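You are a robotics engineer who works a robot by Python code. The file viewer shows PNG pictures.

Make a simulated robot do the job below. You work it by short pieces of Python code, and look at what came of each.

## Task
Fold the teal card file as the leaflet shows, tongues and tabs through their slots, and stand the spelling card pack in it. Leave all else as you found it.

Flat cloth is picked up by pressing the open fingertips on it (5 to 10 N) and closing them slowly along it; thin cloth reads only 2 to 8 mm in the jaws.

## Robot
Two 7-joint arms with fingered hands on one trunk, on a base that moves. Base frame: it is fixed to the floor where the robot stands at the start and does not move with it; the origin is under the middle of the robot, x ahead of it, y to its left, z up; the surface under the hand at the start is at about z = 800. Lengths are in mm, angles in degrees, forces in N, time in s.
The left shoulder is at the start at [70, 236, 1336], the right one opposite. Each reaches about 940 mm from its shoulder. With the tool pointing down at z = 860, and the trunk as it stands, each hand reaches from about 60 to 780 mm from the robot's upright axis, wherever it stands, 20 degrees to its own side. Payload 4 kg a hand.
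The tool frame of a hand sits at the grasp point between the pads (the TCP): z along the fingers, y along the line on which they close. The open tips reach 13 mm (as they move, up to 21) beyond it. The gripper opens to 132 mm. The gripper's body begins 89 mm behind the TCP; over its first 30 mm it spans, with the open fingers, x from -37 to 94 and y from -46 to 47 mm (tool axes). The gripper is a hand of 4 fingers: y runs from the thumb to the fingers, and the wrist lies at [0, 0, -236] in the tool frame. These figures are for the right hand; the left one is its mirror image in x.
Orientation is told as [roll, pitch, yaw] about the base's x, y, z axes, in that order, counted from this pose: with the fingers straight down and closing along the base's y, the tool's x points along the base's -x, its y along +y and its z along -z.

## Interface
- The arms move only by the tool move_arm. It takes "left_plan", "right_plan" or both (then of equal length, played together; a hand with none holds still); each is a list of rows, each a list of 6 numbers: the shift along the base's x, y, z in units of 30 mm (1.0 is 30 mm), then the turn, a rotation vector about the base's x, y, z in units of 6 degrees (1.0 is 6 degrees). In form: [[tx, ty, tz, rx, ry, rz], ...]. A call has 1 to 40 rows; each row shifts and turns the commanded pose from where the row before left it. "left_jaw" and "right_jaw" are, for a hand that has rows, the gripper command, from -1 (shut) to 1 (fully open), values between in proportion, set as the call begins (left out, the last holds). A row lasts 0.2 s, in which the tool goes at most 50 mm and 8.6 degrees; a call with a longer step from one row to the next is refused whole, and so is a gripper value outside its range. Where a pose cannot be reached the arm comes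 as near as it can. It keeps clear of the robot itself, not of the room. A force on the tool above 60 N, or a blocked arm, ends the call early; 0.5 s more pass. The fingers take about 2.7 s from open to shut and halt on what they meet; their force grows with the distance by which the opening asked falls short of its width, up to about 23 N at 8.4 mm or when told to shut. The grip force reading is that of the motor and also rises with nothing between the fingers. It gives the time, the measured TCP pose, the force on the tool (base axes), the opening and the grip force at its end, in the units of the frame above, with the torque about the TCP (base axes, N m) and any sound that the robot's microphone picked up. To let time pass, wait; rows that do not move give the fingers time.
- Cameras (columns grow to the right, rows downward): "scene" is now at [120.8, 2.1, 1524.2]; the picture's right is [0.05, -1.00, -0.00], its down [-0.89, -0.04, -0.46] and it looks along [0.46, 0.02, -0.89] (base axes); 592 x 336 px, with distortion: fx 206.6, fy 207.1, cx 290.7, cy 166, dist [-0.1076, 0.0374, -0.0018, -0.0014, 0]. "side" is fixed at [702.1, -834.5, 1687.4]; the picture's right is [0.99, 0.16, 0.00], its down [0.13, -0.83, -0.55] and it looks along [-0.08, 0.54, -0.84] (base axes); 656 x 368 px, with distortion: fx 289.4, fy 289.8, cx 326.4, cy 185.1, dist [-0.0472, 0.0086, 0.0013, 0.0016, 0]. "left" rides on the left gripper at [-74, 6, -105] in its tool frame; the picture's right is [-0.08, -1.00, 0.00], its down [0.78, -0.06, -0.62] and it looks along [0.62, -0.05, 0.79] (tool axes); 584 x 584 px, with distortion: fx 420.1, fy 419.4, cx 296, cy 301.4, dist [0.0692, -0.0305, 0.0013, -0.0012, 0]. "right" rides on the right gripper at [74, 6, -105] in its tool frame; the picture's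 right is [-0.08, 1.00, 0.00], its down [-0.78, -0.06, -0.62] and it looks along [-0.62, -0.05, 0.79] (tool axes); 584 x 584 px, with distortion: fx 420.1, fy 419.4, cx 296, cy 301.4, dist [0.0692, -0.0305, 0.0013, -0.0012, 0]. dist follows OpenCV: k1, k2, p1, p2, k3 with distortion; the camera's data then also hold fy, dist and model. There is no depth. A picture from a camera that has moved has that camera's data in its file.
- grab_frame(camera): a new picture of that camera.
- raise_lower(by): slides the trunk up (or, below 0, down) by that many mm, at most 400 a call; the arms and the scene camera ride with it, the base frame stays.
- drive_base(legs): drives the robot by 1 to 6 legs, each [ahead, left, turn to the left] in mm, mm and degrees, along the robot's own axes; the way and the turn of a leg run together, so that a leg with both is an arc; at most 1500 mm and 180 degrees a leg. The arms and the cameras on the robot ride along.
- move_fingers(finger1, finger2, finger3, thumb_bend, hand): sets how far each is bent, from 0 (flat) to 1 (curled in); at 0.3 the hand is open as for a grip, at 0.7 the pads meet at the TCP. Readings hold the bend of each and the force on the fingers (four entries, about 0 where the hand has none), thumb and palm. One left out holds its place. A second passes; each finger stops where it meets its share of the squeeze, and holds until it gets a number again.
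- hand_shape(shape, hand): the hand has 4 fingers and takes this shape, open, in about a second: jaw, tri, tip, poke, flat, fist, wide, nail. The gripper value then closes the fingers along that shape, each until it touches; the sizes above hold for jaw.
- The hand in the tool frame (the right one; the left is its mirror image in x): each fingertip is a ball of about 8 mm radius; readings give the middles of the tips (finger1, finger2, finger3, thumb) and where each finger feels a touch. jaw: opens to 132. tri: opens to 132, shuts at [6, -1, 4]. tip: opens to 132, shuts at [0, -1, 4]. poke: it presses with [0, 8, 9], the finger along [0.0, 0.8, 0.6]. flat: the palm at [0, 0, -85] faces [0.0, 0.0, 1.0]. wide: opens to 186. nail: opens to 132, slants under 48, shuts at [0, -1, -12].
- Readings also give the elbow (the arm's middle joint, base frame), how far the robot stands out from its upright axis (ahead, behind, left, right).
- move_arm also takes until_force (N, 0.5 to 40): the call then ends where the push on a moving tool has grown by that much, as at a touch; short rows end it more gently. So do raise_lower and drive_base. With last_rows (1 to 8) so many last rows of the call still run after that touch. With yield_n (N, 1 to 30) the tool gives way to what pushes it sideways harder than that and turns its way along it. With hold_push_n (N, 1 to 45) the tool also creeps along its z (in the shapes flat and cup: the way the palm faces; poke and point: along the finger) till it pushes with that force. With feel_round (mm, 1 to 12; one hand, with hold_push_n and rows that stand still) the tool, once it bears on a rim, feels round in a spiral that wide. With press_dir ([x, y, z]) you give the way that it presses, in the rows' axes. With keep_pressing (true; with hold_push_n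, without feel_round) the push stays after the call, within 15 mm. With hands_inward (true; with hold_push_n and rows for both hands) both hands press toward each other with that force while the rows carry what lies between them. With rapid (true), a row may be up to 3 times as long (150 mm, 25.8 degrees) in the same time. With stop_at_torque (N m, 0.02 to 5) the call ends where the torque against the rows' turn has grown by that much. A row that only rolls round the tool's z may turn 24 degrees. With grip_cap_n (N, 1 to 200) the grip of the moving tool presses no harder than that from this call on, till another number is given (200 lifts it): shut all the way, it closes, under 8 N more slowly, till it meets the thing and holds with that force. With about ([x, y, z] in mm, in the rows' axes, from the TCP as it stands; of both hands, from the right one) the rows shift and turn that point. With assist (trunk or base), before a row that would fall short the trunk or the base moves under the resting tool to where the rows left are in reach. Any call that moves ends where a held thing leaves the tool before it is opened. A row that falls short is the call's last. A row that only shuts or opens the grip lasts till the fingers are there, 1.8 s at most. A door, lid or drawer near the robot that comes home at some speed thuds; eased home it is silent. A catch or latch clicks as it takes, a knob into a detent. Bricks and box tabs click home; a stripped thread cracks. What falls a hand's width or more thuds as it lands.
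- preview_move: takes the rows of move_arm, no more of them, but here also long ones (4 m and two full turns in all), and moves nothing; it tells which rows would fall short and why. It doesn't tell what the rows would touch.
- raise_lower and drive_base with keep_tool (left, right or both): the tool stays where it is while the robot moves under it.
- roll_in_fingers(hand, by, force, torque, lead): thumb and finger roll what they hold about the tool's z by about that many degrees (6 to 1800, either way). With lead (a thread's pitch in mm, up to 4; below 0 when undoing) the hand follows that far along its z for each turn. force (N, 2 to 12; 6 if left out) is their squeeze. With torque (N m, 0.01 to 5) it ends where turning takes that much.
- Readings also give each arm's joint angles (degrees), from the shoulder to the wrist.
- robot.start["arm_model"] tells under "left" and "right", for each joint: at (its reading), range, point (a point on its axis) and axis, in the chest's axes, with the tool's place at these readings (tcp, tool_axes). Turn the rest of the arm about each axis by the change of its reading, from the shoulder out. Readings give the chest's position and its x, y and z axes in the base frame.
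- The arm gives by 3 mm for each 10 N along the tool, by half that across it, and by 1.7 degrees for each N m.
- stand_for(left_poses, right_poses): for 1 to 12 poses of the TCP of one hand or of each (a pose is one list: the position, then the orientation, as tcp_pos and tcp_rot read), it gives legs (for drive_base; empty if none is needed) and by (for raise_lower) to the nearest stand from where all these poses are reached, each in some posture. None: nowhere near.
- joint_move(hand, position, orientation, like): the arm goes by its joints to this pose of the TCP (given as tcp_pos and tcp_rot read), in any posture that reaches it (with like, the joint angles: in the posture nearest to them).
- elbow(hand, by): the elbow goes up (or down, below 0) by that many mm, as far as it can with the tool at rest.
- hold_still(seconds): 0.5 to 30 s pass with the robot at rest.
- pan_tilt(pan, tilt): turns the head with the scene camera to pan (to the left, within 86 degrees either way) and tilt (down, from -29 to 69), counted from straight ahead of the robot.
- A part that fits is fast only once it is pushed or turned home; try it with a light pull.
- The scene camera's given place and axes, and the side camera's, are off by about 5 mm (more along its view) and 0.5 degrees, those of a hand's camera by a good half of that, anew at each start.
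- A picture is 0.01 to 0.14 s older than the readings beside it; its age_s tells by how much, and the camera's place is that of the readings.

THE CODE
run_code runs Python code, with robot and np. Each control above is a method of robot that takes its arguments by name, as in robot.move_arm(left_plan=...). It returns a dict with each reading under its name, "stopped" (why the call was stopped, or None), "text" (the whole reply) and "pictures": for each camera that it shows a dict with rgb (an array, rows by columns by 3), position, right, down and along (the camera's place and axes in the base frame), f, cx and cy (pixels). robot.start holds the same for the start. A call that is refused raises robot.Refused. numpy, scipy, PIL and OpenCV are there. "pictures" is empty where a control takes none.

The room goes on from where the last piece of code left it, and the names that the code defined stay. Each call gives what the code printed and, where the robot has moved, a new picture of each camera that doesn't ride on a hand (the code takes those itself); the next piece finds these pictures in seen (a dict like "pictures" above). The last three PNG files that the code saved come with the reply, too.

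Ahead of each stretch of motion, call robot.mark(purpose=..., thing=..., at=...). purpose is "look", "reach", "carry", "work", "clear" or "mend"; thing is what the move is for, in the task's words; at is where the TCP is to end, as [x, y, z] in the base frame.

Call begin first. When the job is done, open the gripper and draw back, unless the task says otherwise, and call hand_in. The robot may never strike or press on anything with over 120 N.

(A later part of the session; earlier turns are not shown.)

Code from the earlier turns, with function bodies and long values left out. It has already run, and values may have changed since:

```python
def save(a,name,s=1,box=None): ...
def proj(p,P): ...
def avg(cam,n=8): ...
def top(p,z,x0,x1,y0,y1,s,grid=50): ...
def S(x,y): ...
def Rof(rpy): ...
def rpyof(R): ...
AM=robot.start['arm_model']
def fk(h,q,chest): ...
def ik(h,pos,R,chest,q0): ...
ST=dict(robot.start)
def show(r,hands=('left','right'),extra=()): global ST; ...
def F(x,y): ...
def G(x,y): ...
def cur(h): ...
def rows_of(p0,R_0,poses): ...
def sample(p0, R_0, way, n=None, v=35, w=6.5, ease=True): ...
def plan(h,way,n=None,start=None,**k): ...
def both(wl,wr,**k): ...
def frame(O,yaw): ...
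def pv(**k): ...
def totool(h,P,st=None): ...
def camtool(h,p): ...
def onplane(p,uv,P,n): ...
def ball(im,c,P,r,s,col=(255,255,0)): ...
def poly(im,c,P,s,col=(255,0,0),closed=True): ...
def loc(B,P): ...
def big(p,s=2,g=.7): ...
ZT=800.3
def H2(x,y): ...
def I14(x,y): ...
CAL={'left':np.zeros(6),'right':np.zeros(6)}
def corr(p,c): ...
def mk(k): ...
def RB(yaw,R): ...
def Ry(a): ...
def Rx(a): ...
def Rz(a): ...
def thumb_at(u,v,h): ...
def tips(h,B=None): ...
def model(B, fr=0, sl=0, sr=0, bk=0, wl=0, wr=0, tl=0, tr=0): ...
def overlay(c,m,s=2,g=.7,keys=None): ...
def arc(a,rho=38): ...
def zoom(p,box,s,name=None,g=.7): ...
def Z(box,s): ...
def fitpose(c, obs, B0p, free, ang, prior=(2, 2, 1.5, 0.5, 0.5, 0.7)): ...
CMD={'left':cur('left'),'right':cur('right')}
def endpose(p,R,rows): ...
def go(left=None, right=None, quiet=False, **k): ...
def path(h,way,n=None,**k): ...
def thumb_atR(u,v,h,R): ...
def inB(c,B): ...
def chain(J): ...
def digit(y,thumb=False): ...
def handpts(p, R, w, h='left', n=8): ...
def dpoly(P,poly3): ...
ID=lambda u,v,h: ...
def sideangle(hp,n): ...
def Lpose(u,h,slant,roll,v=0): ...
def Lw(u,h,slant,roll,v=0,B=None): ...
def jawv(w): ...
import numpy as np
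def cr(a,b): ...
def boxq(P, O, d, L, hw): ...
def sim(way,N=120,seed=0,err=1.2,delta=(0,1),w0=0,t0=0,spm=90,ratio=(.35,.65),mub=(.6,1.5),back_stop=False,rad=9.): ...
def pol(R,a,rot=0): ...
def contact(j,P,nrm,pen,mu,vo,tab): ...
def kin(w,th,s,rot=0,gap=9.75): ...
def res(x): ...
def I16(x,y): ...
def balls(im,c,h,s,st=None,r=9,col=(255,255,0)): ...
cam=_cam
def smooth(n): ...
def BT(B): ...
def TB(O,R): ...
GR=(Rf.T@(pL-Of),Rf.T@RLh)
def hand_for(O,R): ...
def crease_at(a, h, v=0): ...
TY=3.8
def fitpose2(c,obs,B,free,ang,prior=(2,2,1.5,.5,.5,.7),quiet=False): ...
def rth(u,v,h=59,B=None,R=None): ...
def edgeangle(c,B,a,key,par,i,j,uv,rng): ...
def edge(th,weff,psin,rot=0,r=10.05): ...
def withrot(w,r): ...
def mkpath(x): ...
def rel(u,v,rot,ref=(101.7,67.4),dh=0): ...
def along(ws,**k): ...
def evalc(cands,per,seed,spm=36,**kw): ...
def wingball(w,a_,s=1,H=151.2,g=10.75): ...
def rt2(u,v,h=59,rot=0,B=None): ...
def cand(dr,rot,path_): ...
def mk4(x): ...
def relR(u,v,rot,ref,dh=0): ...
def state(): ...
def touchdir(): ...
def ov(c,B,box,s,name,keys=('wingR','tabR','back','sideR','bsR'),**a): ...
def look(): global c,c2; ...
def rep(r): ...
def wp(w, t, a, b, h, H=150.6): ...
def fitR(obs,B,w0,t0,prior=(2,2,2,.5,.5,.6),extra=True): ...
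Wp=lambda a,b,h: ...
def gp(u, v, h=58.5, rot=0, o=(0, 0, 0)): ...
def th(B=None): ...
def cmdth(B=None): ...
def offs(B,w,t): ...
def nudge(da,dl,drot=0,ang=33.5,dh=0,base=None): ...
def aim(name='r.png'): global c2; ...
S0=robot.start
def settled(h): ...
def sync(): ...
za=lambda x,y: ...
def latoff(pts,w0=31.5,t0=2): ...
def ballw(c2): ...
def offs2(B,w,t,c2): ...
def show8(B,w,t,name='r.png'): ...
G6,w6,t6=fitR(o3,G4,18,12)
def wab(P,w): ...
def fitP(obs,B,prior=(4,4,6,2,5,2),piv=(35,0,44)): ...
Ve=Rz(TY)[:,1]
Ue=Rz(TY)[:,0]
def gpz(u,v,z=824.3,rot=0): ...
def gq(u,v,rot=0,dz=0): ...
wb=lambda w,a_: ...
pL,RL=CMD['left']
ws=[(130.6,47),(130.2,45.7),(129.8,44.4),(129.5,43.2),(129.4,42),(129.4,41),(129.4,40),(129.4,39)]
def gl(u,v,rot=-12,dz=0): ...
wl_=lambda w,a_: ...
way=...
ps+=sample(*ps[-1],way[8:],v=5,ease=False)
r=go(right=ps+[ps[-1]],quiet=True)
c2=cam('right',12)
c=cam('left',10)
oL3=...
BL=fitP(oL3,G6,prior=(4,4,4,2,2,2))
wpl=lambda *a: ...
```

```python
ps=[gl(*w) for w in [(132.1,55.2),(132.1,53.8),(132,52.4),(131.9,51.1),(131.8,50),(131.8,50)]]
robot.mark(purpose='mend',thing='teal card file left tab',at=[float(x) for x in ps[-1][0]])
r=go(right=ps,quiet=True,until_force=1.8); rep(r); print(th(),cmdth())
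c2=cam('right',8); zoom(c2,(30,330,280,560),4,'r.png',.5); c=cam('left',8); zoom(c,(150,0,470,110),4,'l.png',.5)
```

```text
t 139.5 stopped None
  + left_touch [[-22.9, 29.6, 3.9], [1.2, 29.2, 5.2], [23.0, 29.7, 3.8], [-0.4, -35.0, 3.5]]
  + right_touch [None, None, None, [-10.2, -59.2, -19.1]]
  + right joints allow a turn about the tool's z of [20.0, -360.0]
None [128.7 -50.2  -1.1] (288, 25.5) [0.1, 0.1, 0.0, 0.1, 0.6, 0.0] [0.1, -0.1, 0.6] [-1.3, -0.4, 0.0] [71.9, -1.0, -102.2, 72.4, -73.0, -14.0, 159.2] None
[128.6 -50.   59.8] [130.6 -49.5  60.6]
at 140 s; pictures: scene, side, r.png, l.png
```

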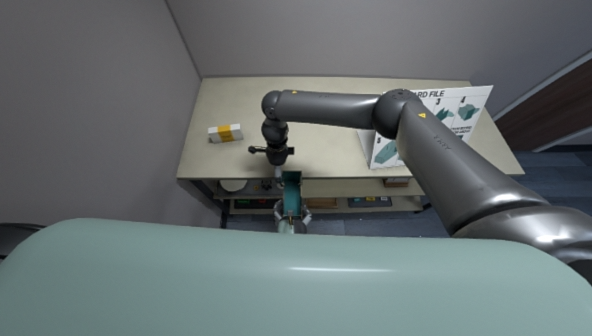

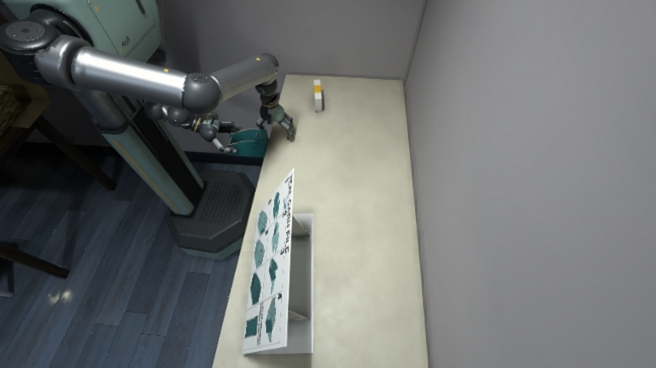

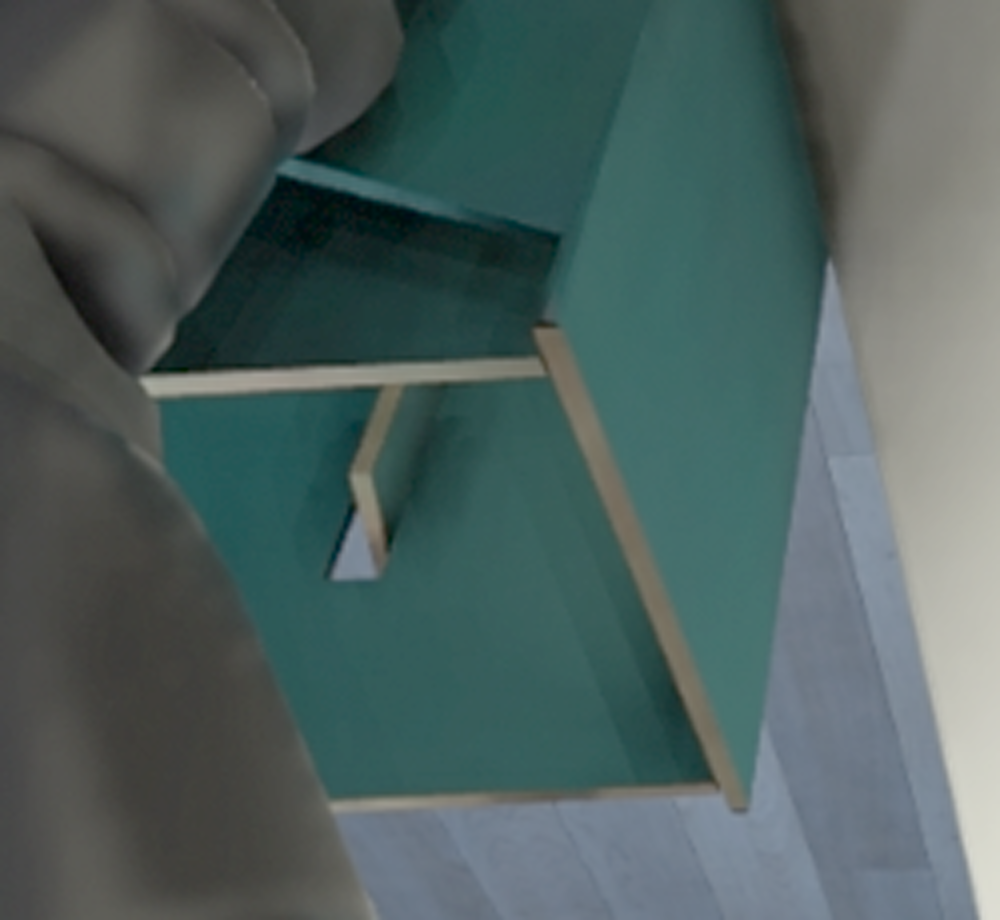

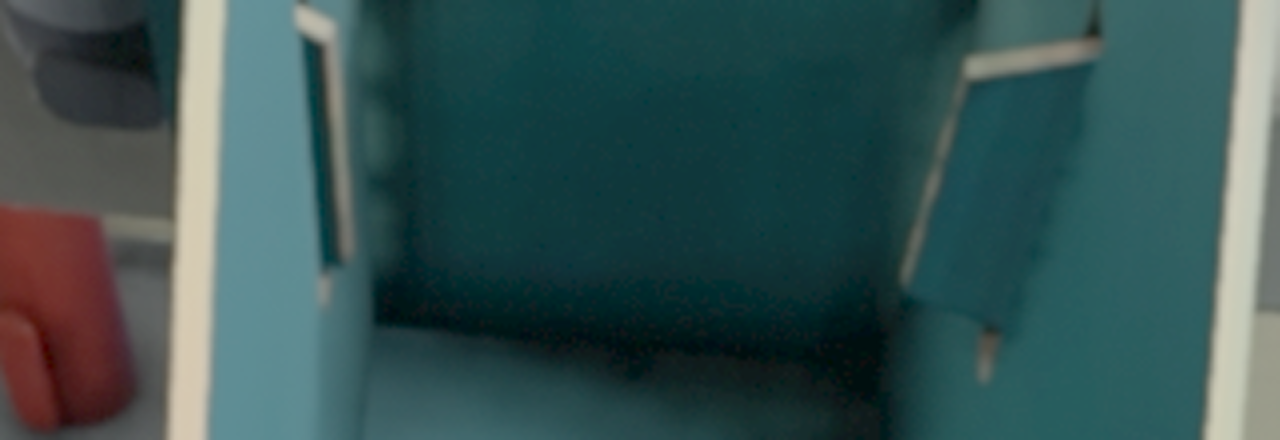

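```python
ps=[gl(*w) for w in [(131.5,48.5),(131.2,47),(130.9,45.6),(130.6,44.3),(130.5,43.2),(130.5,42.2),(130.5,41.2),(130.5,40.4)]]
robot.mark(purpose='mend',thing='teal card file left tab',at=[float(x) for x in ps[-1][0]])
r=go(right=ps,quiet=True,until_force=3.); rep(r); print(th(),cmdth())
c2=cam('right',8); zoom(c2,(30,330,280,560),4,'r.png',.5); c=cam('left',8); save(big(c,2,.55),'l.png')
```

```text
t 141.9 stopped stopped in row 8 (right hand): the force on the tool changed by as much as was asked; the commanded pose now lies on the row's line, as far along as the tool got
  + left_touch [[-23.3, 30.0, 4.0], [0.2, 30.2, 5.2], [23.2, 29.8, 4.1], [0.6, -35.5, 4.4]]
  + right_touch [None, None, None, [-10.0, -58.2, -17.9]]
  + right joints allow a turn about the tool's z of [20.0, -360.0]
  + heard click
  + stopped in row 8 (right hand) the force on the tool changed by as much as was asked; the commanded pose now lies on the row's line, as far along as the tool got
stopped in row 8 (right hand): the force on the tool changed by as much as was asked; the commanded pose now lies on the row's line, as far along as the tool got [128.8 -42.8   0.1] (289, 24.1) [0.0, 0.0, 0.0, 0.1, 1.5, 0.0] [0.4, 0.8, 0.5] [-0.7, -0.9, 0.1] [71.8, 0.4, -101.8, 74.0, -73.4, -14.4, 159.7] click
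[128.6 -42.7  60.9] [129.5 -42.9  60.7]
at 142 s; pictures: scene, side, r.png, l.png
```

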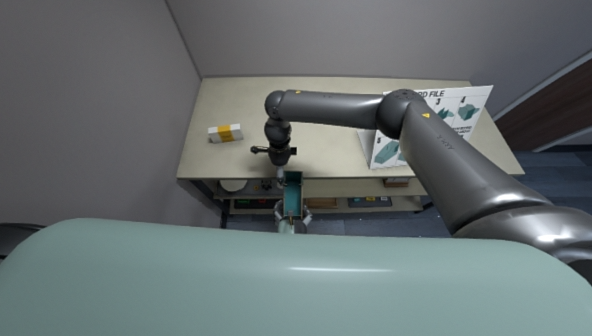

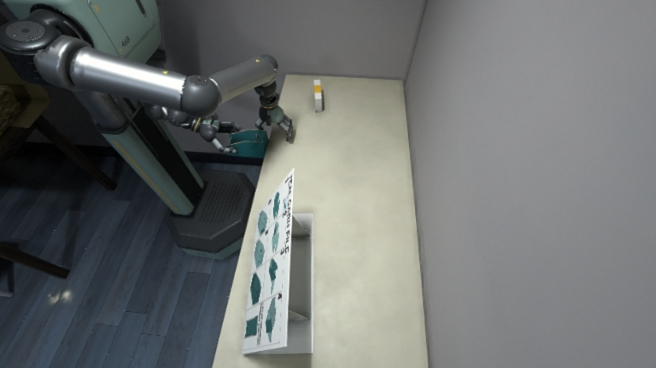

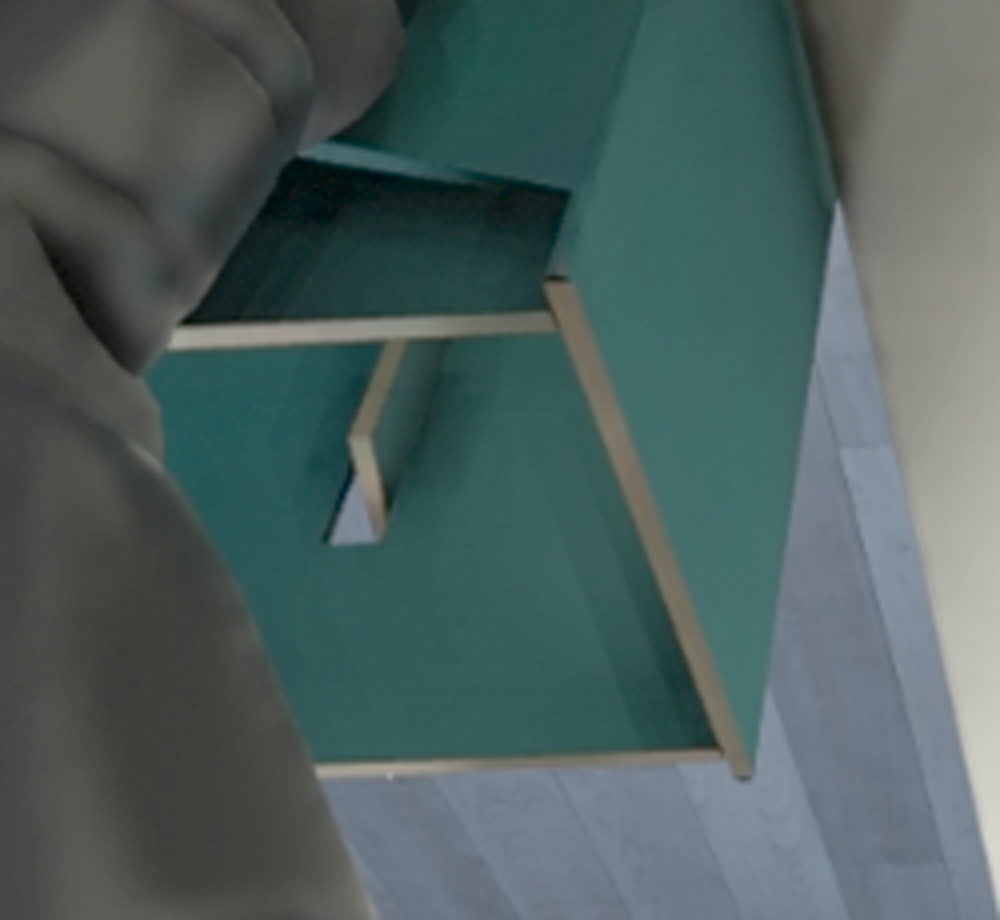

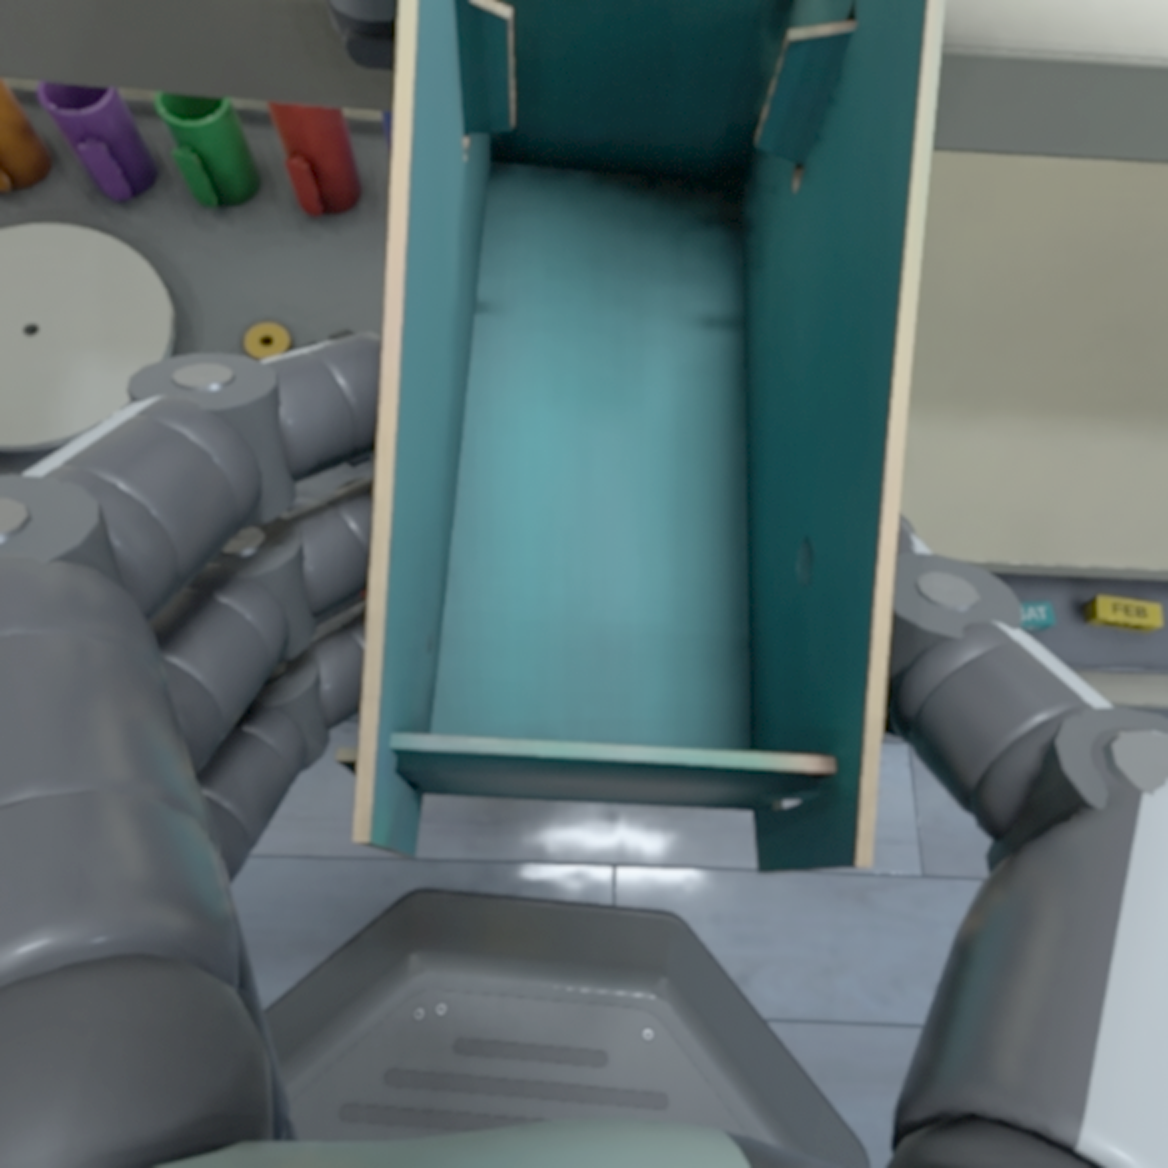

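```python
print(S0['right_tcp_pos'],S0['right_tcp_rot'],S0['left_tcp_pos'],S0['left_tcp_rot'],GR[0])
for nm in ('B0','B1','B2','BP'):
    if nm in globals() and callable(globals()[nm]): print(nm,globals()[nm](0,0,0),globals()[nm](150,0,0))
pL,RL=CMD['left']; print(pL,cur('left')[0],CMD['right'][0])
pR,RR=CMD['right']
wayR=[(pR+Ve*14+Ue*3+[0,0,8],RR),(pR+Ve*20+Ue*10+[0,0,60],RR),(pR-Ve*30+Ue*12+[0,0,120],RR),(np.array([340,-250,975.]),Rz(10)@RR),(np.array([280,-370,985.]),Rz(25)@RR)]
psR=sample(pR,RR,wayR,v=36)
PS=pL+Ue*200+Ve*15; PS[2]=844
wayL=[(pL-Ue*9+[0,0,8],RL),(pL-Ue*10+[0,0,45],RL),(pL+Ue*15+[0,0,64],RL),(PS-Ue*25+[0,0,22],RL),(PS+[0,0,5],RL)]
psL=[(pL,RL)]*6+[(pL-Ue*2.5,RL)]+sample(pL-Ue*2.5,RL,wayL,v=22)
n=max(len(psL),len(psR)); psR+=[psR[-1]]*(n-len(psR))
print(n,pv(left_plan=rows_of(pL,RL,psL),right_plan=rows_of(pR,RR,psR)))
for a,b in zip(psL,psR): print(np.array([(a[0]-pL)@Ue,a[0][2]-pL[2]]),loc(G6,b[0]))
```

```text
[426.2, -233.0, 1055.2] [0.0, 0.1, -0.1] [604.5, 234.7, 935.1] [0.0, 0.0, -0.1] [30.7  3.5 44.3]
B0 [ 432.2 -227.2  800. ] [ 580.8 -207.   800. ]
B1 [ 314.6 -102.3  800. ] [464.3 -93.4 800. ]
B2 [ 327.7 -116.6  800.3] [ 477.3 -105.1  800.3]
[ 231.9 -119.3  804.2] [ 232.5 -120.9  803.7] [381.9 -69.7 823.7]
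22 ['every row is in reach']
[0. 0.] [186.9  51.6  68.5]
[0. 0.] [190.5  57.5  89.4]
[0. 0.] [194.2  59.2 124.8]
[0. 0.] [195.7  43.6 155.4]
[0. 0.] [195.1  15.4 179.2]
[0. 0.] [190.8 -11.  190. ]
[-2.5  0. ] [179.4 -40.4 197.8]
[-8.   5.4] [163.5 -71.8 203.6]
[-9.6 20. ] [ 145.6 -103.7  207.9]
[-10.   41.4] [ 128.5 -134.5  211.3]
[-0.6 57.7] [ 112.5 -163.9  214.3]
[19.4 64. ] [  95.5 -192.9  216.8]
[38.3 64. ] [  77.6 -221.7  218.7]
[58.6 63.9] [  63.8 -243.   219.4]
[79.8 63.7] [  57.1 -253.   219.6]
[101.3  63.5] [  57.1 -253.   219.6]
[122.8  63.2] [  57.1 -253.   219.6]
[143.7  62.8] [  57.1 -253.   219.6]
[163.5  62.2] [  57.1 -253.   219.6]
[181.7  59.8] [  57.1 -253.   219.6]
[194.3  49.9] [  57.1 -253.   219.6]
[200.   44.8] [  57.1 -253.   219.6]
at 142 s; pictures: scene, side
```

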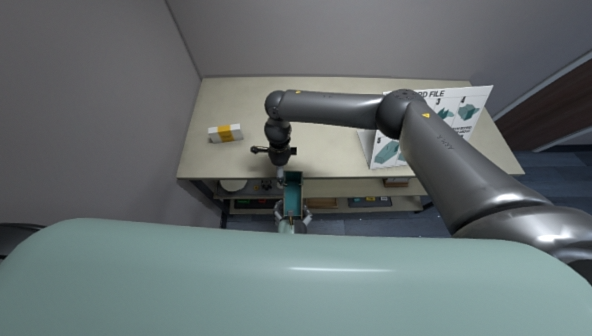

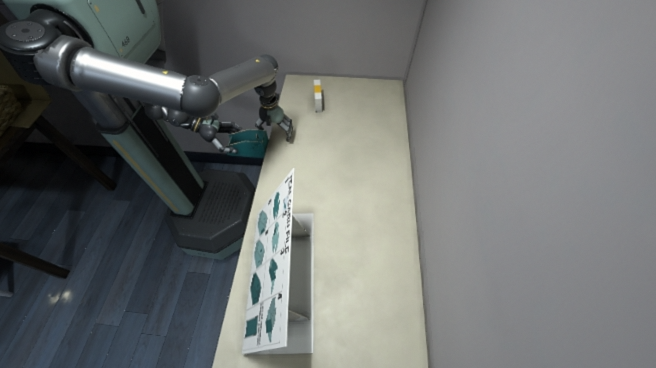

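```python
robot.mark(purpose='carry',thing='teal card file',at=[float(x) for x in PS])
r=go(left=psL,right=psR,quiet=True); print(r['stopped'],r.get('heard'),ST['left_tcp_pos'],ST['left_contact_force'])
r=go(left=[(PS+[0,0,d],RL) for d in (3,1.5,0,-1.2,-2.2)],until_force=2,quiet=True); print(r['stopped'],r.get('heard'),ST['left_tcp_pos'],ST['left_contact_force'],ST['left_torque'])
c=cam('left',8); save(big(c,2,.55),'l.png'); sd=avg('side',10); zoom(sd,(230,70,350,180),8,'sd.png',.7)
```

```text
t 146.7 stopped None
  + left_touch [[-23.1, 29.8, 4.1], [0.1, 29.9, 4.8], [22.5, 30.2, 3.5], [-0.2, -34.7, 5.1]]
  + left joints allow a turn about the tool's z of [360.0, -40.0]
  + right joints allow a turn about the tool's z of [30.0, -310.0]
None None [431.6, -95.0, 849.6] [0.4, 0.2, -0.2]
t 148.3 stopped stopped in row 5 (left hand): the force on the tool changed by as much as was asked; the commanded pose now lies on the row's line, as far along as the tool got
  + left_touch [[-23.5, 30.0, 3.9], [-0.2, 29.7, 5.0], [23.2, 29.4, 3.6], [-0.5, -34.9, 4.0]]
  + left joints allow a turn about the tool's z of [360.0, -40.0]
  + stopped in row 5 (left hand) the force on the tool changed by as much as was asked; the commanded pose now lies on the row's line, as far along as the tool got
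stopped in row 5 (left hand): the force on the tool changed by as much as was asked; the commanded pose now lies on the row's line, as far along as the tool got None [431.5, -93.4, 844.1] [0.1, -0.5, 0.4] [-0.03, 0.02, 0.0]
at 148 s; pictures: scene, side, l.png, sd.png
```

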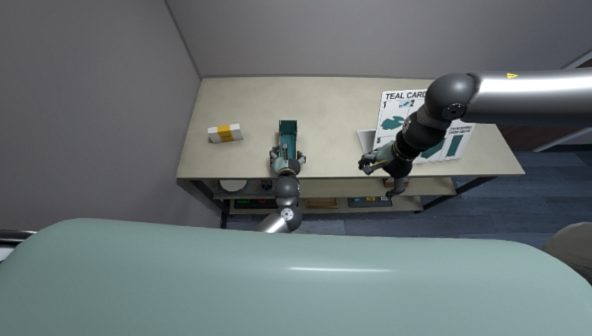

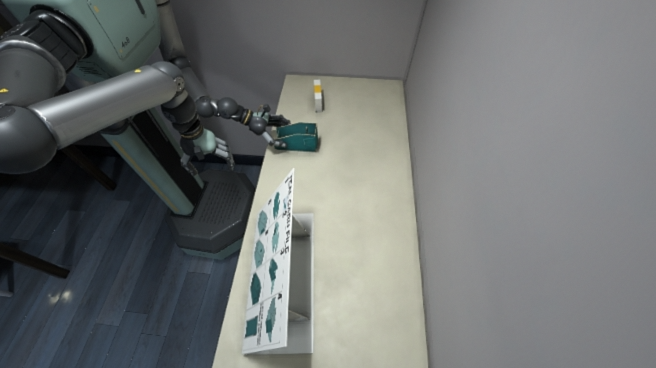

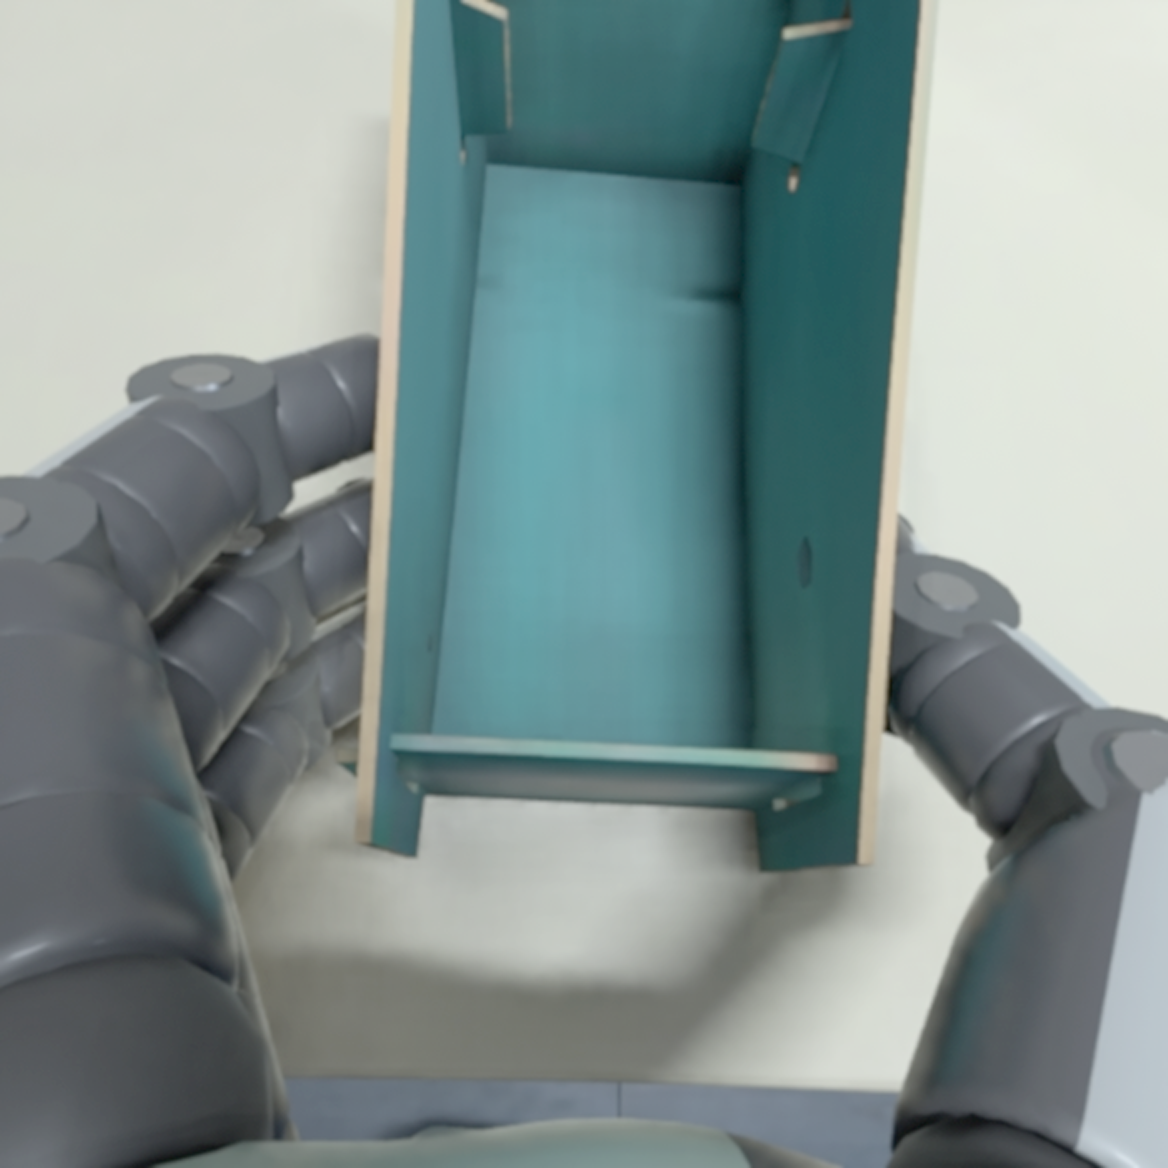

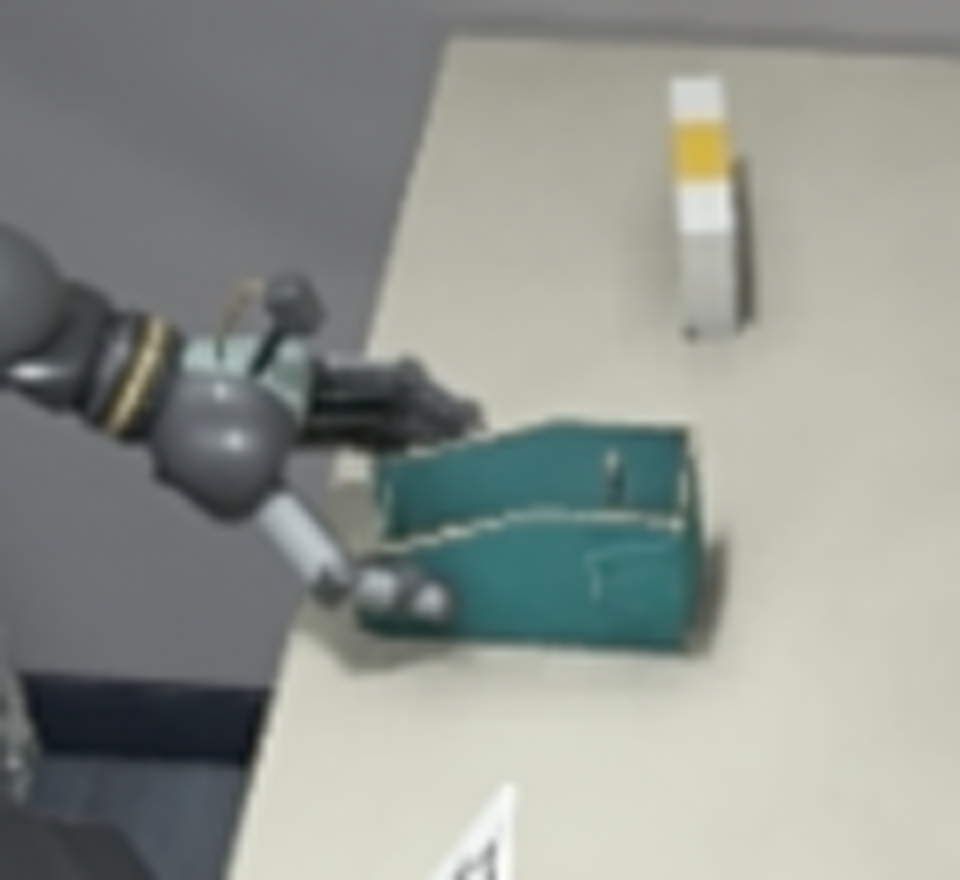

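```python
sc=avg('scene',14); sd=avg('side',14)
PK=frame([514.4,161.2,ZT],102.6)
def packbox(B,L=126,W=26.5,H=75): return {'top':np.array([B(a*L/2,b*W/2,H) for a,b in ((1,1),(1,-1),(-1,-1),(-1,1))]),'bot':np.array([B(a*L/2,b*W/2,0) for a,b in ((1,1),(1,-1),(-1,-1),(-1,1))])}
print(CAL.keys())
s1=corr(sd,CAL['side']) if 'side' in CAL else sd; s2=corr(sc,CAL['scene']) if 'scene' in CAL else sc
a=overlay(s1,packbox(PK),10)[700:1200,2950:3450]; b=overlay(s2,packbox(PK),10)[1080:1580,2000:2500]; save(np.hstack([a,b]),'p.png')
pL,RL=CMD['left']; RP=Rof([0,0,12.6]); zt=RL[:,2]
PH=np.array([514.4,161.2,925.])+RP@np.array([0,1,0])
way=[(pL-zt*20+[0,0,35],RL),(pL-zt*15+[0,0,90],Rof([0,-42,4])),(np.array([470,40,950.]),Rof([0,-15,9])),(PH,RP)]
ps=sample(pL,RL,way,v=36,w=6.5)
RF=Rof([0,0,93.8]); FC=pL+Ue*(65.5-31); FC[2]=875
ext=sample(PH,RP,[(PH-[0,0,52],RP),(PH+[0,0,60],RP),(FC+[0,0,112],RF),(FC,RF)],v=45,w=8)
print(len(ps),len(ext),pv(left_plan=rows_of(pL,RL,ps+ext)))
```

```text
dict_keys(['left', 'right'])
14 19 ['left hand would fall short: row 18, 19, 20, 21, 22, 23, 24, 25, 26, 27, 28, 29, 30, 31 (row 18: joint 6 at its end (1 is at the shoulder); short by 29.0 mm and 0.0 degrees; another posture of the arm reaches the last pose; with assist the robot looks for a place from which the rows are in reach)']
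at 148 s; pictures: scene, side, p.png
```

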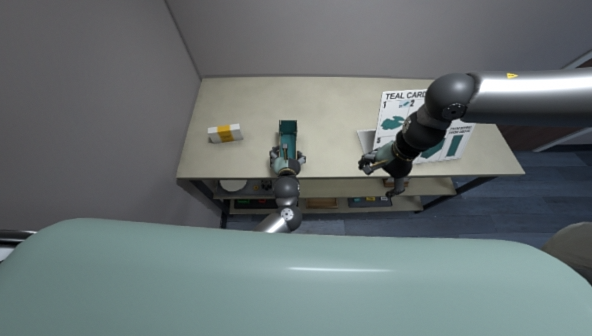

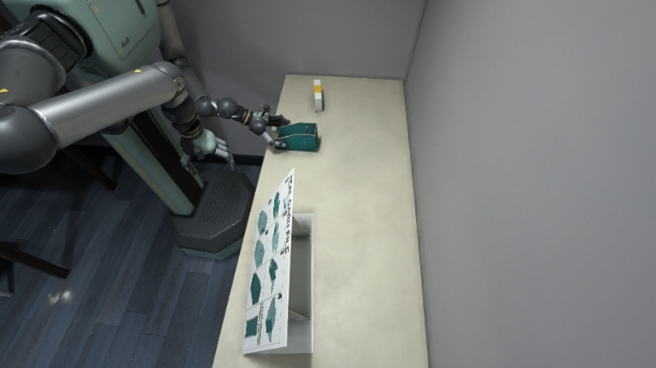

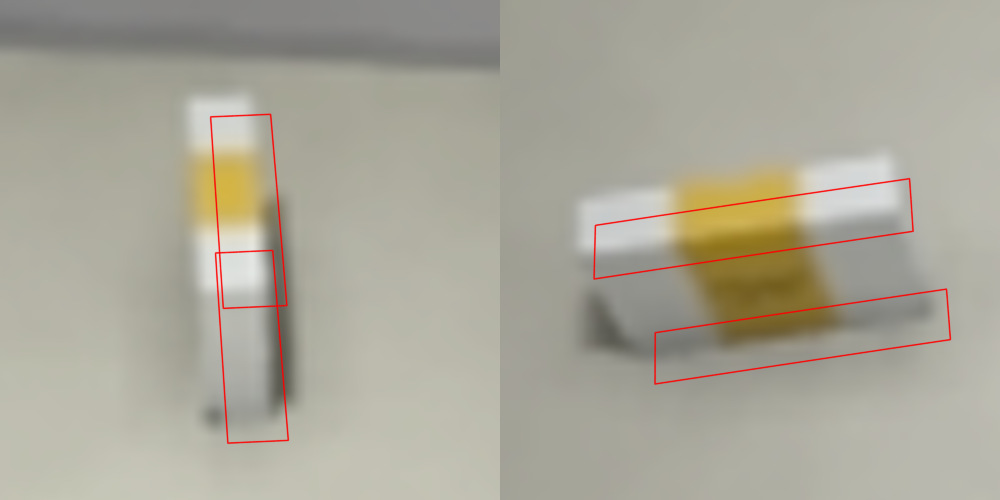

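```python
print(np.array(AM['left']['range']).T, ST['left_joint angles'], ST['left_elbow'], S0['left_joint angles'], S0['left_elbow'])
ch=np.array(ST['chest position']); print(ch, ST['trunk travel left (down, up)'])
q=np.array(ST['left_joint angles'])
for nm,(p,R) in (('hover',(PH,RP)),('grip',(PH-[0,0,52],RP)),('lift',(PH+[0,0,60],RP)),('over',(FC+[0,0,112],RF)),('in',(FC,RF))):
    q,e,el=ik('left',p,R,ch,q); print(nm,q,round(e,1),el)
print(pv(left_plan=rows_of(pL,RL,ps)))
for hz in (0,30,60):
    way=[(pL-zt*20+[0,0,35],RL),(pL-zt*15+[0,0,90],Rof([0,-38,4])),(np.array([440,-20,950.+hz]),Rof([0,-5,9])),(PH,RP)]
    ps_=sample(pL,RL,way,v=36,w=6.5); print(hz,len(ps_),pv(left_plan=rows_of(pL,RL,ps_+ext)))
```

```text
[[ -66.  -23. -147.    2.  -84. -115. -172.]
 [ 170.  147.  147.  144.   84.  115.  172.]] [-7.7, -0.2, -45.6, 99.0, 52.2, -30.9, 82.2] [-43.8, 86.4, 989.6] [28.7, 1.8, -3.3, 86.8, 7.2, -115.5, 85.5] [264.7, 245.9, 1045.9]
[ -85.1 -127.1 1336.5] [-816.0, 124.0]
hover [  28.8    6.3   -2.2   84.1   16.5 -113.8   86.4] 0.0 [ 174.9  146.1 1049.8]
grip [  26.9    5.6   -3.3   78.4   23.  -106.6   80.8] 0.0 [ 165.9  141.  1043.3]
lift [  29.1    2.8    4.9   91.4    0.  -115.    96.9] 26.2 [ 177.3  128.8 1049.7]
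over [  31.    -0.8  -36.5   92.    46.9 -115.   172. ] 48.2 [ 181.8   85.7 1053.2]
in [  31.8   -3.2  -42.3   75.2   58.8 -112.1  165.7] 0.0 [ 183.3   68.6 1056.2]
['every row is in reach']
0 17 ['left hand would fall short: row 10, 11, 12, 13, 14, 15, 16, 21, 22, 23, 24, 25, 26, 27, 28, 29, 30, 31, 32, 33, 34 (row 10: joint 6 at its end (1 is at the shoulder); short by 6.0 mm and 2.0 degrees; another posture of the arm reaches the last pose; with assist the robot looks for a place from which the rows are in reach)']
30 18 ['left hand would fall short: row 10, 11, 12, 13, 14, 15, 16, 17, 18, 22, 23, 24, 25, 26, 27, 28, 29, 30, 31, 32, 33, 34, 35 (row 10: joint 6 at its end (1 is at the shoulder); short by 14.0 mm and 5.0 degrees; another posture of the arm reaches the last pose; with assist the robot looks for a place from which the rows are in reach)']
60 18 ['left hand would fall short: row 9, 10, 11, 12, 13, 14, 15, 16, 17, 18, 22, 23, 24, 25, 26, 27, 28, 29, 30, 31, 32, 33, 34, 35 (row 9: joint 6 at its end (1 is at the shoulder); short by 8.0 mm and 2.0 degrees; another posture of the arm reaches the last pose; with assist the robot looks for a place from which the rows are in reach)']
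at 148 s; pictures: scene, side
```

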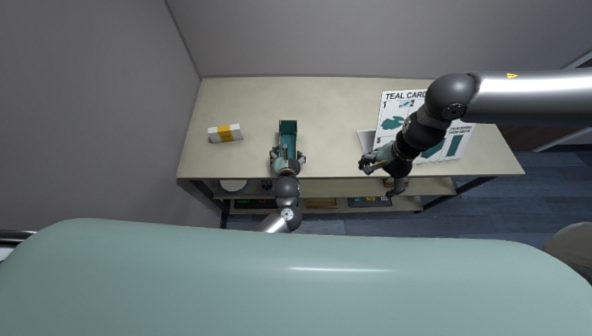

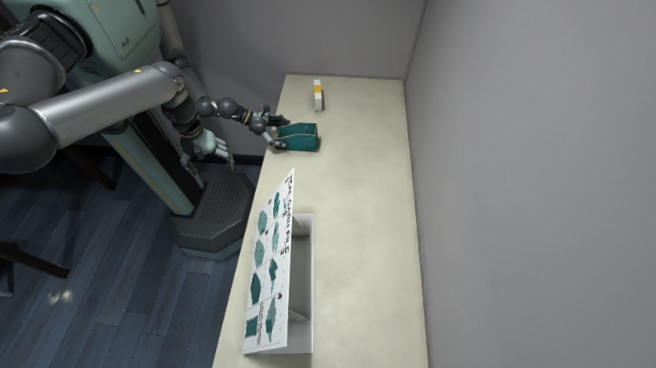

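```python
UP=np.array([0,0,115.])
way=[(np.array([445,-30,958.]),Rof([0,-38,6])),(np.array([490,90,950.]),Rof([0,-12,10])),(PH,RP)]
ps=sample(pL+UP,RL,way,v=36,w=6.5)
ext=sample(PH,RP,[(PH-[0,0,52],RP),(PH+[0,0,58],RP),(FC+[0,0,110],RF),(FC,RF)],v=45,w=8)
print(len(ps),pv(left_plan=rows_of(pL+UP,RL,ps+ext)))
q=np.array(ST['left_joint angles'])
for p,R in (ps+ext)[::2]:
    q,e,el=ik('left',p,R,ch+UP,q); print(p,q,round(e,1),el)
```

```text
12 ["left hand would fall short: row 30, 31 (row 30: the arm would meet the robot's body; short by 30.0 mm and 0.0 degrees; another posture of the arm reaches the last pose; with assist the robot looks for a place from which the rows are in reach)"]
[432.2 -87.6 959.1] [ -3.    4.6 -50.7  99.2  56.2 -37.7  86.4] 0.0 [ -17.1  112.5 1103.1]
[438.7 -55.2 958.6] [  3.    9.3 -50.9 102.5  58.4 -56.   87.5] 0.0 [  19.2  141.1 1106.7]
[450.9 -10.7 957.4] [  7.2  14.6 -44.  104.4  43.3 -74.7  99.2] 0.0 [  46.8  175.3 1115.9]
[471.8  43.1 954.4] [  7.8   6.1 -23.8  99.5  33.6 -85.2  89.1] 0.0 [  57.   133.4 1112.5]
[493.5 100.1 948.3] [ 16.1   3.  -12.   88.   32.5 -94.5  79.4] 0.0 [ 107.   120.7 1127.1]
[510.8 151.6 929.6] [ 24.6   2.6  -3.6  72.6  31.7 -96.6  73. ] 0.0 [ 154.4  123.1 1150. ]
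[514.2 162.2 902.3] [ 27.    1.3  -0.1  64.7  32.2 -92.3  70. ] 0.0 [ 167.1  117.1 1157.4]
[514.2 162.2 901.8] [ 27.    1.3  -0.1  64.6  32.1 -92.2  70. ] 0.0 [ 167.1  116.9 1157.4]
[514.1 161.7 983.1] [  26.9    5.5   -3.6   77.7   24.3 -105.9   81.9] 0.0 [ 165.5  140.4 1158. ]
[508.6 133.1 983.9] [  26.3    5.1   -8.3   79.3   29.1 -107.    96.9] 0.0 [ 162.4  135.4 1155.6]
[497.4  74.2 984.4] [  25.8    3.9  -17.1   81.2   35.8 -108.6  114.4] 0.0 [ 159.3  123.3 1152.9]
[484.2   4.6 984.8] [  26.9    1.8  -27.5   80.9   43.6 -109.9  132.2] 0.0 [ 163.3  105.4 1155. ]
[472.5 -56.5 984.9] [  29.1   -1.3  -36.3   78.1   51.4 -110.5  148.4] 0.0 [ 172.3   82.8 1161.9]
[466.2 -89.5 985. ] [  31.2   -3.5  -41.3   74.9   57.9 -111.   161.9] 0.0 [ 180.2   66.9 1169.2]
[465.9 -91.1 936. ] [  28.4   -9.3  -35.    66.1   62.3 -100.3  157. ] 0.0 [ 165.7   34.9 1165.9]
[465.9 -91.1 875. ] [ 25.9 -17.3 -20.3  55.7  56.4 -83.2 153.5] 0.0 [ 151.2   -4.8 1170. ]
at 148 s; pictures: scene, side
```

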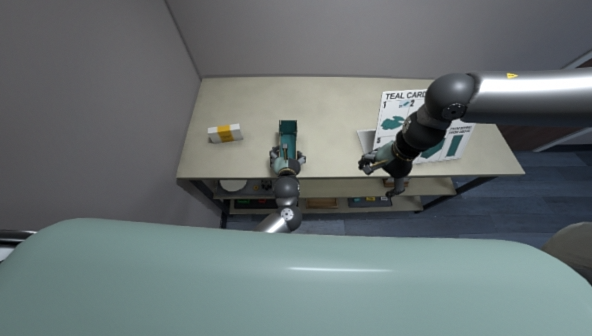

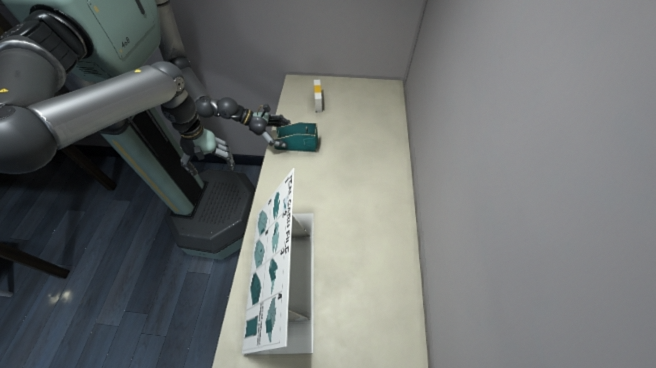

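```python
PH=np.array([514.4,161.2,912.])+RP@np.array([0,1,0])
way=[(pL-zt*12+[0,0,38],RL),(pL-zt*10+[0,0,84],Rof([0,-46,4])),(np.array([455,10,940.]),Rof([0,-24,8])),(np.array([500,120,925.]),Rof([0,-5,11.5])),(PH,RP)]
ps=sample(pL,RL,way,v=36,w=6.5)
PG=PH.copy(); PG[2]=872
ext=sample(PH,RP,[(PG,RP),(FC*[1,1,0]+[0,0,872],RF),(FC*[1,1,0]+[0,0,815],RF)],v=45,w=8)
print(len(ps),len(ext),pv(left_plan=rows_of(pL,RL,ps+ext)))
FT=TB(*[(lambda O:O)(pL-Rz(TY)@GR[0]),Rz(TY)]); print(FT(0,0,0))
Mf=model(FT,fr=90,sl=90,sr=90,bk=90,wl=90,wr=90,tl=90,tr=90)
for p,R in ps:
    hp=handpts(p,R,132); d=min((dpoly(q_,Mf[k])[0]-r_).min() for q_,r_ in hp for k in ('sideL','sideR','back','front'))
    low=min((q_[:,2]-r_).min() for q_,r_ in hp); print(p,round(d,1),round(low,1))
```

```text
14 15 ['every row is in reach']
[401.1 -98.9 799.8]
Traceback (most recent call last):
  File "code130", line 10, in <module>
    hp=handpts(p,R,132); d=min((dpoly(q_,Mf[k])[0]-r_).min() for q_,r_ in hp for k in ('sideL','sideR','back','front'))
  File "code32", line 18, in handpts
    J=digit(w/2+(10 if th else 8),th); J3=np.c_[np.full(4,x),J[:,0]*(-1 if th else 1),J[:,1]]
  File "code32", line 10, in digit
    (L0,a0),(L1,a1)=(chain(TO),chain(TC)) if thumb else (chain(FO),chain(FC)); b=np.array((TO if thumb else FO)[0],float)
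                                                                   ~~~~~^^^^
  File "code32", line 6, in chain
    J=np.array(J,float); d=np.diff(J,axis=0); return np.linalg.norm(d,axis=1),np.arctan2(d[:,0],d[:,1])
                                                     ~~~~~~~~~~~~~~^^^^^^^^^^
numpy.exceptions.AxisError: axis 1 is out of bounds for array of dimension 1
at 148 s; pictures: scene, side
```

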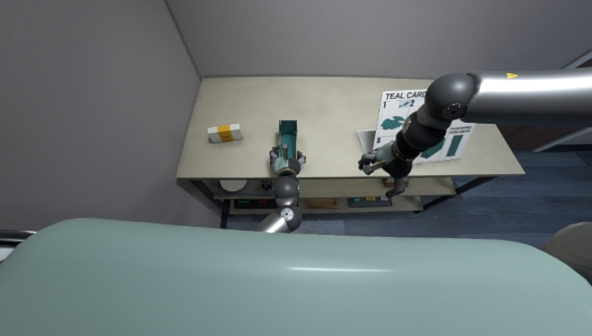

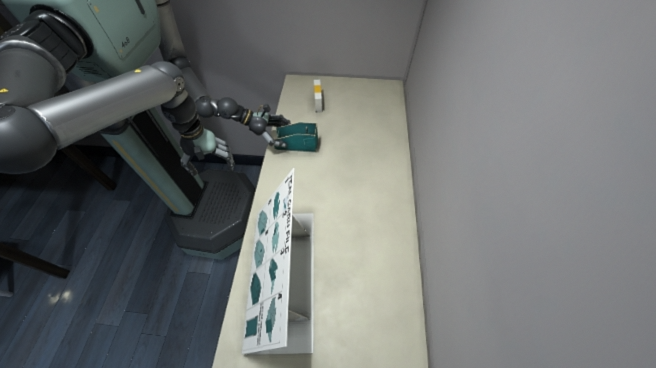

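```python
FCEN=FC.copy(); FC=[(37,-87),(42,-39),(27,-8.5),(11,5.3)]
for p,R in ps:
    hp=handpts(p,R,132); d=min((dpoly(q_,Mf[k])[0]-r_).min() for q_,r_ in hp for k in ('sideL','sideR','back','front'))
    dp=min((dpoly(q_,packbox(PK)['top'])[0]-r_).min() for q_,r_ in hp)
    low=min((q_[:,2]-r_).min() for q_,r_ in hp); print(p,round(d,1),round(dp,1),round(low,1))
```

```text
[427.8 -93.6 856.2] 16.9 128.6 825.4
[422.1 -93.9 880.1] 28.3 133.6 849.2
[421.7 -93.9 909.5] 41.1 140.2 879.2
[422.8 -93.8 932.1] 53.8 147.2 902.8
[426.2 -85.7 936. ] 55.5 140.1 907.9
[434.1 -58.8 938.3] 45.1 117.8 911.6
[444.4 -23.3 939.6] 48.4 92.5 914.6
[455.  10. 940.] 35.7 75.9 917.1
[466.3  39.2 938.5] 38.3 64.2 917.2
[479.2  69.4 934.5] 56.5 52.2 915.0
[492.1  99.7 929. ] 80.8 43.1 911.6
[503.4 129.6 922.7] 106.7 33.5 907.2
[510.9 151.8 915.7] 125.5 26.5 901.2
[514.2 162.2 912. ] 134.9 24.9 898.0
at 148 s; pictures: none, as the robot has not moved
```

```python
robot.mark(purpose='clear',thing='teal card file',at=[float(x) for x in pL])
r=robot.hand_shape(shape='tip',hand='left'); show(r,('left',),('fingertips','bend'))
c=cam('left',4); save(big(c,2,.7),'l.png')
```

```text
t 149.2 stopped None
left [431.5, -93.4, 844.0] [0.4, -57.2, 2.7] F [-0.5, 0.3, 0.0] T [-0.02, 0.02, -0.03] w 131.0 g 0.1 ff [0.0, 0.0, 0.0, 0.0, 0.0, 0.0]
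    fingertips [[-22.7, 98.7, -8.9], [-0.3, 72.6, 6.2], [22.9, 94.5, -6.1], [-0.6, -72.3, 5.2]]
    bend [0.05, 0.31, 0.09, 0.32]
at 149 s; pictures: scene, side, l.png
```

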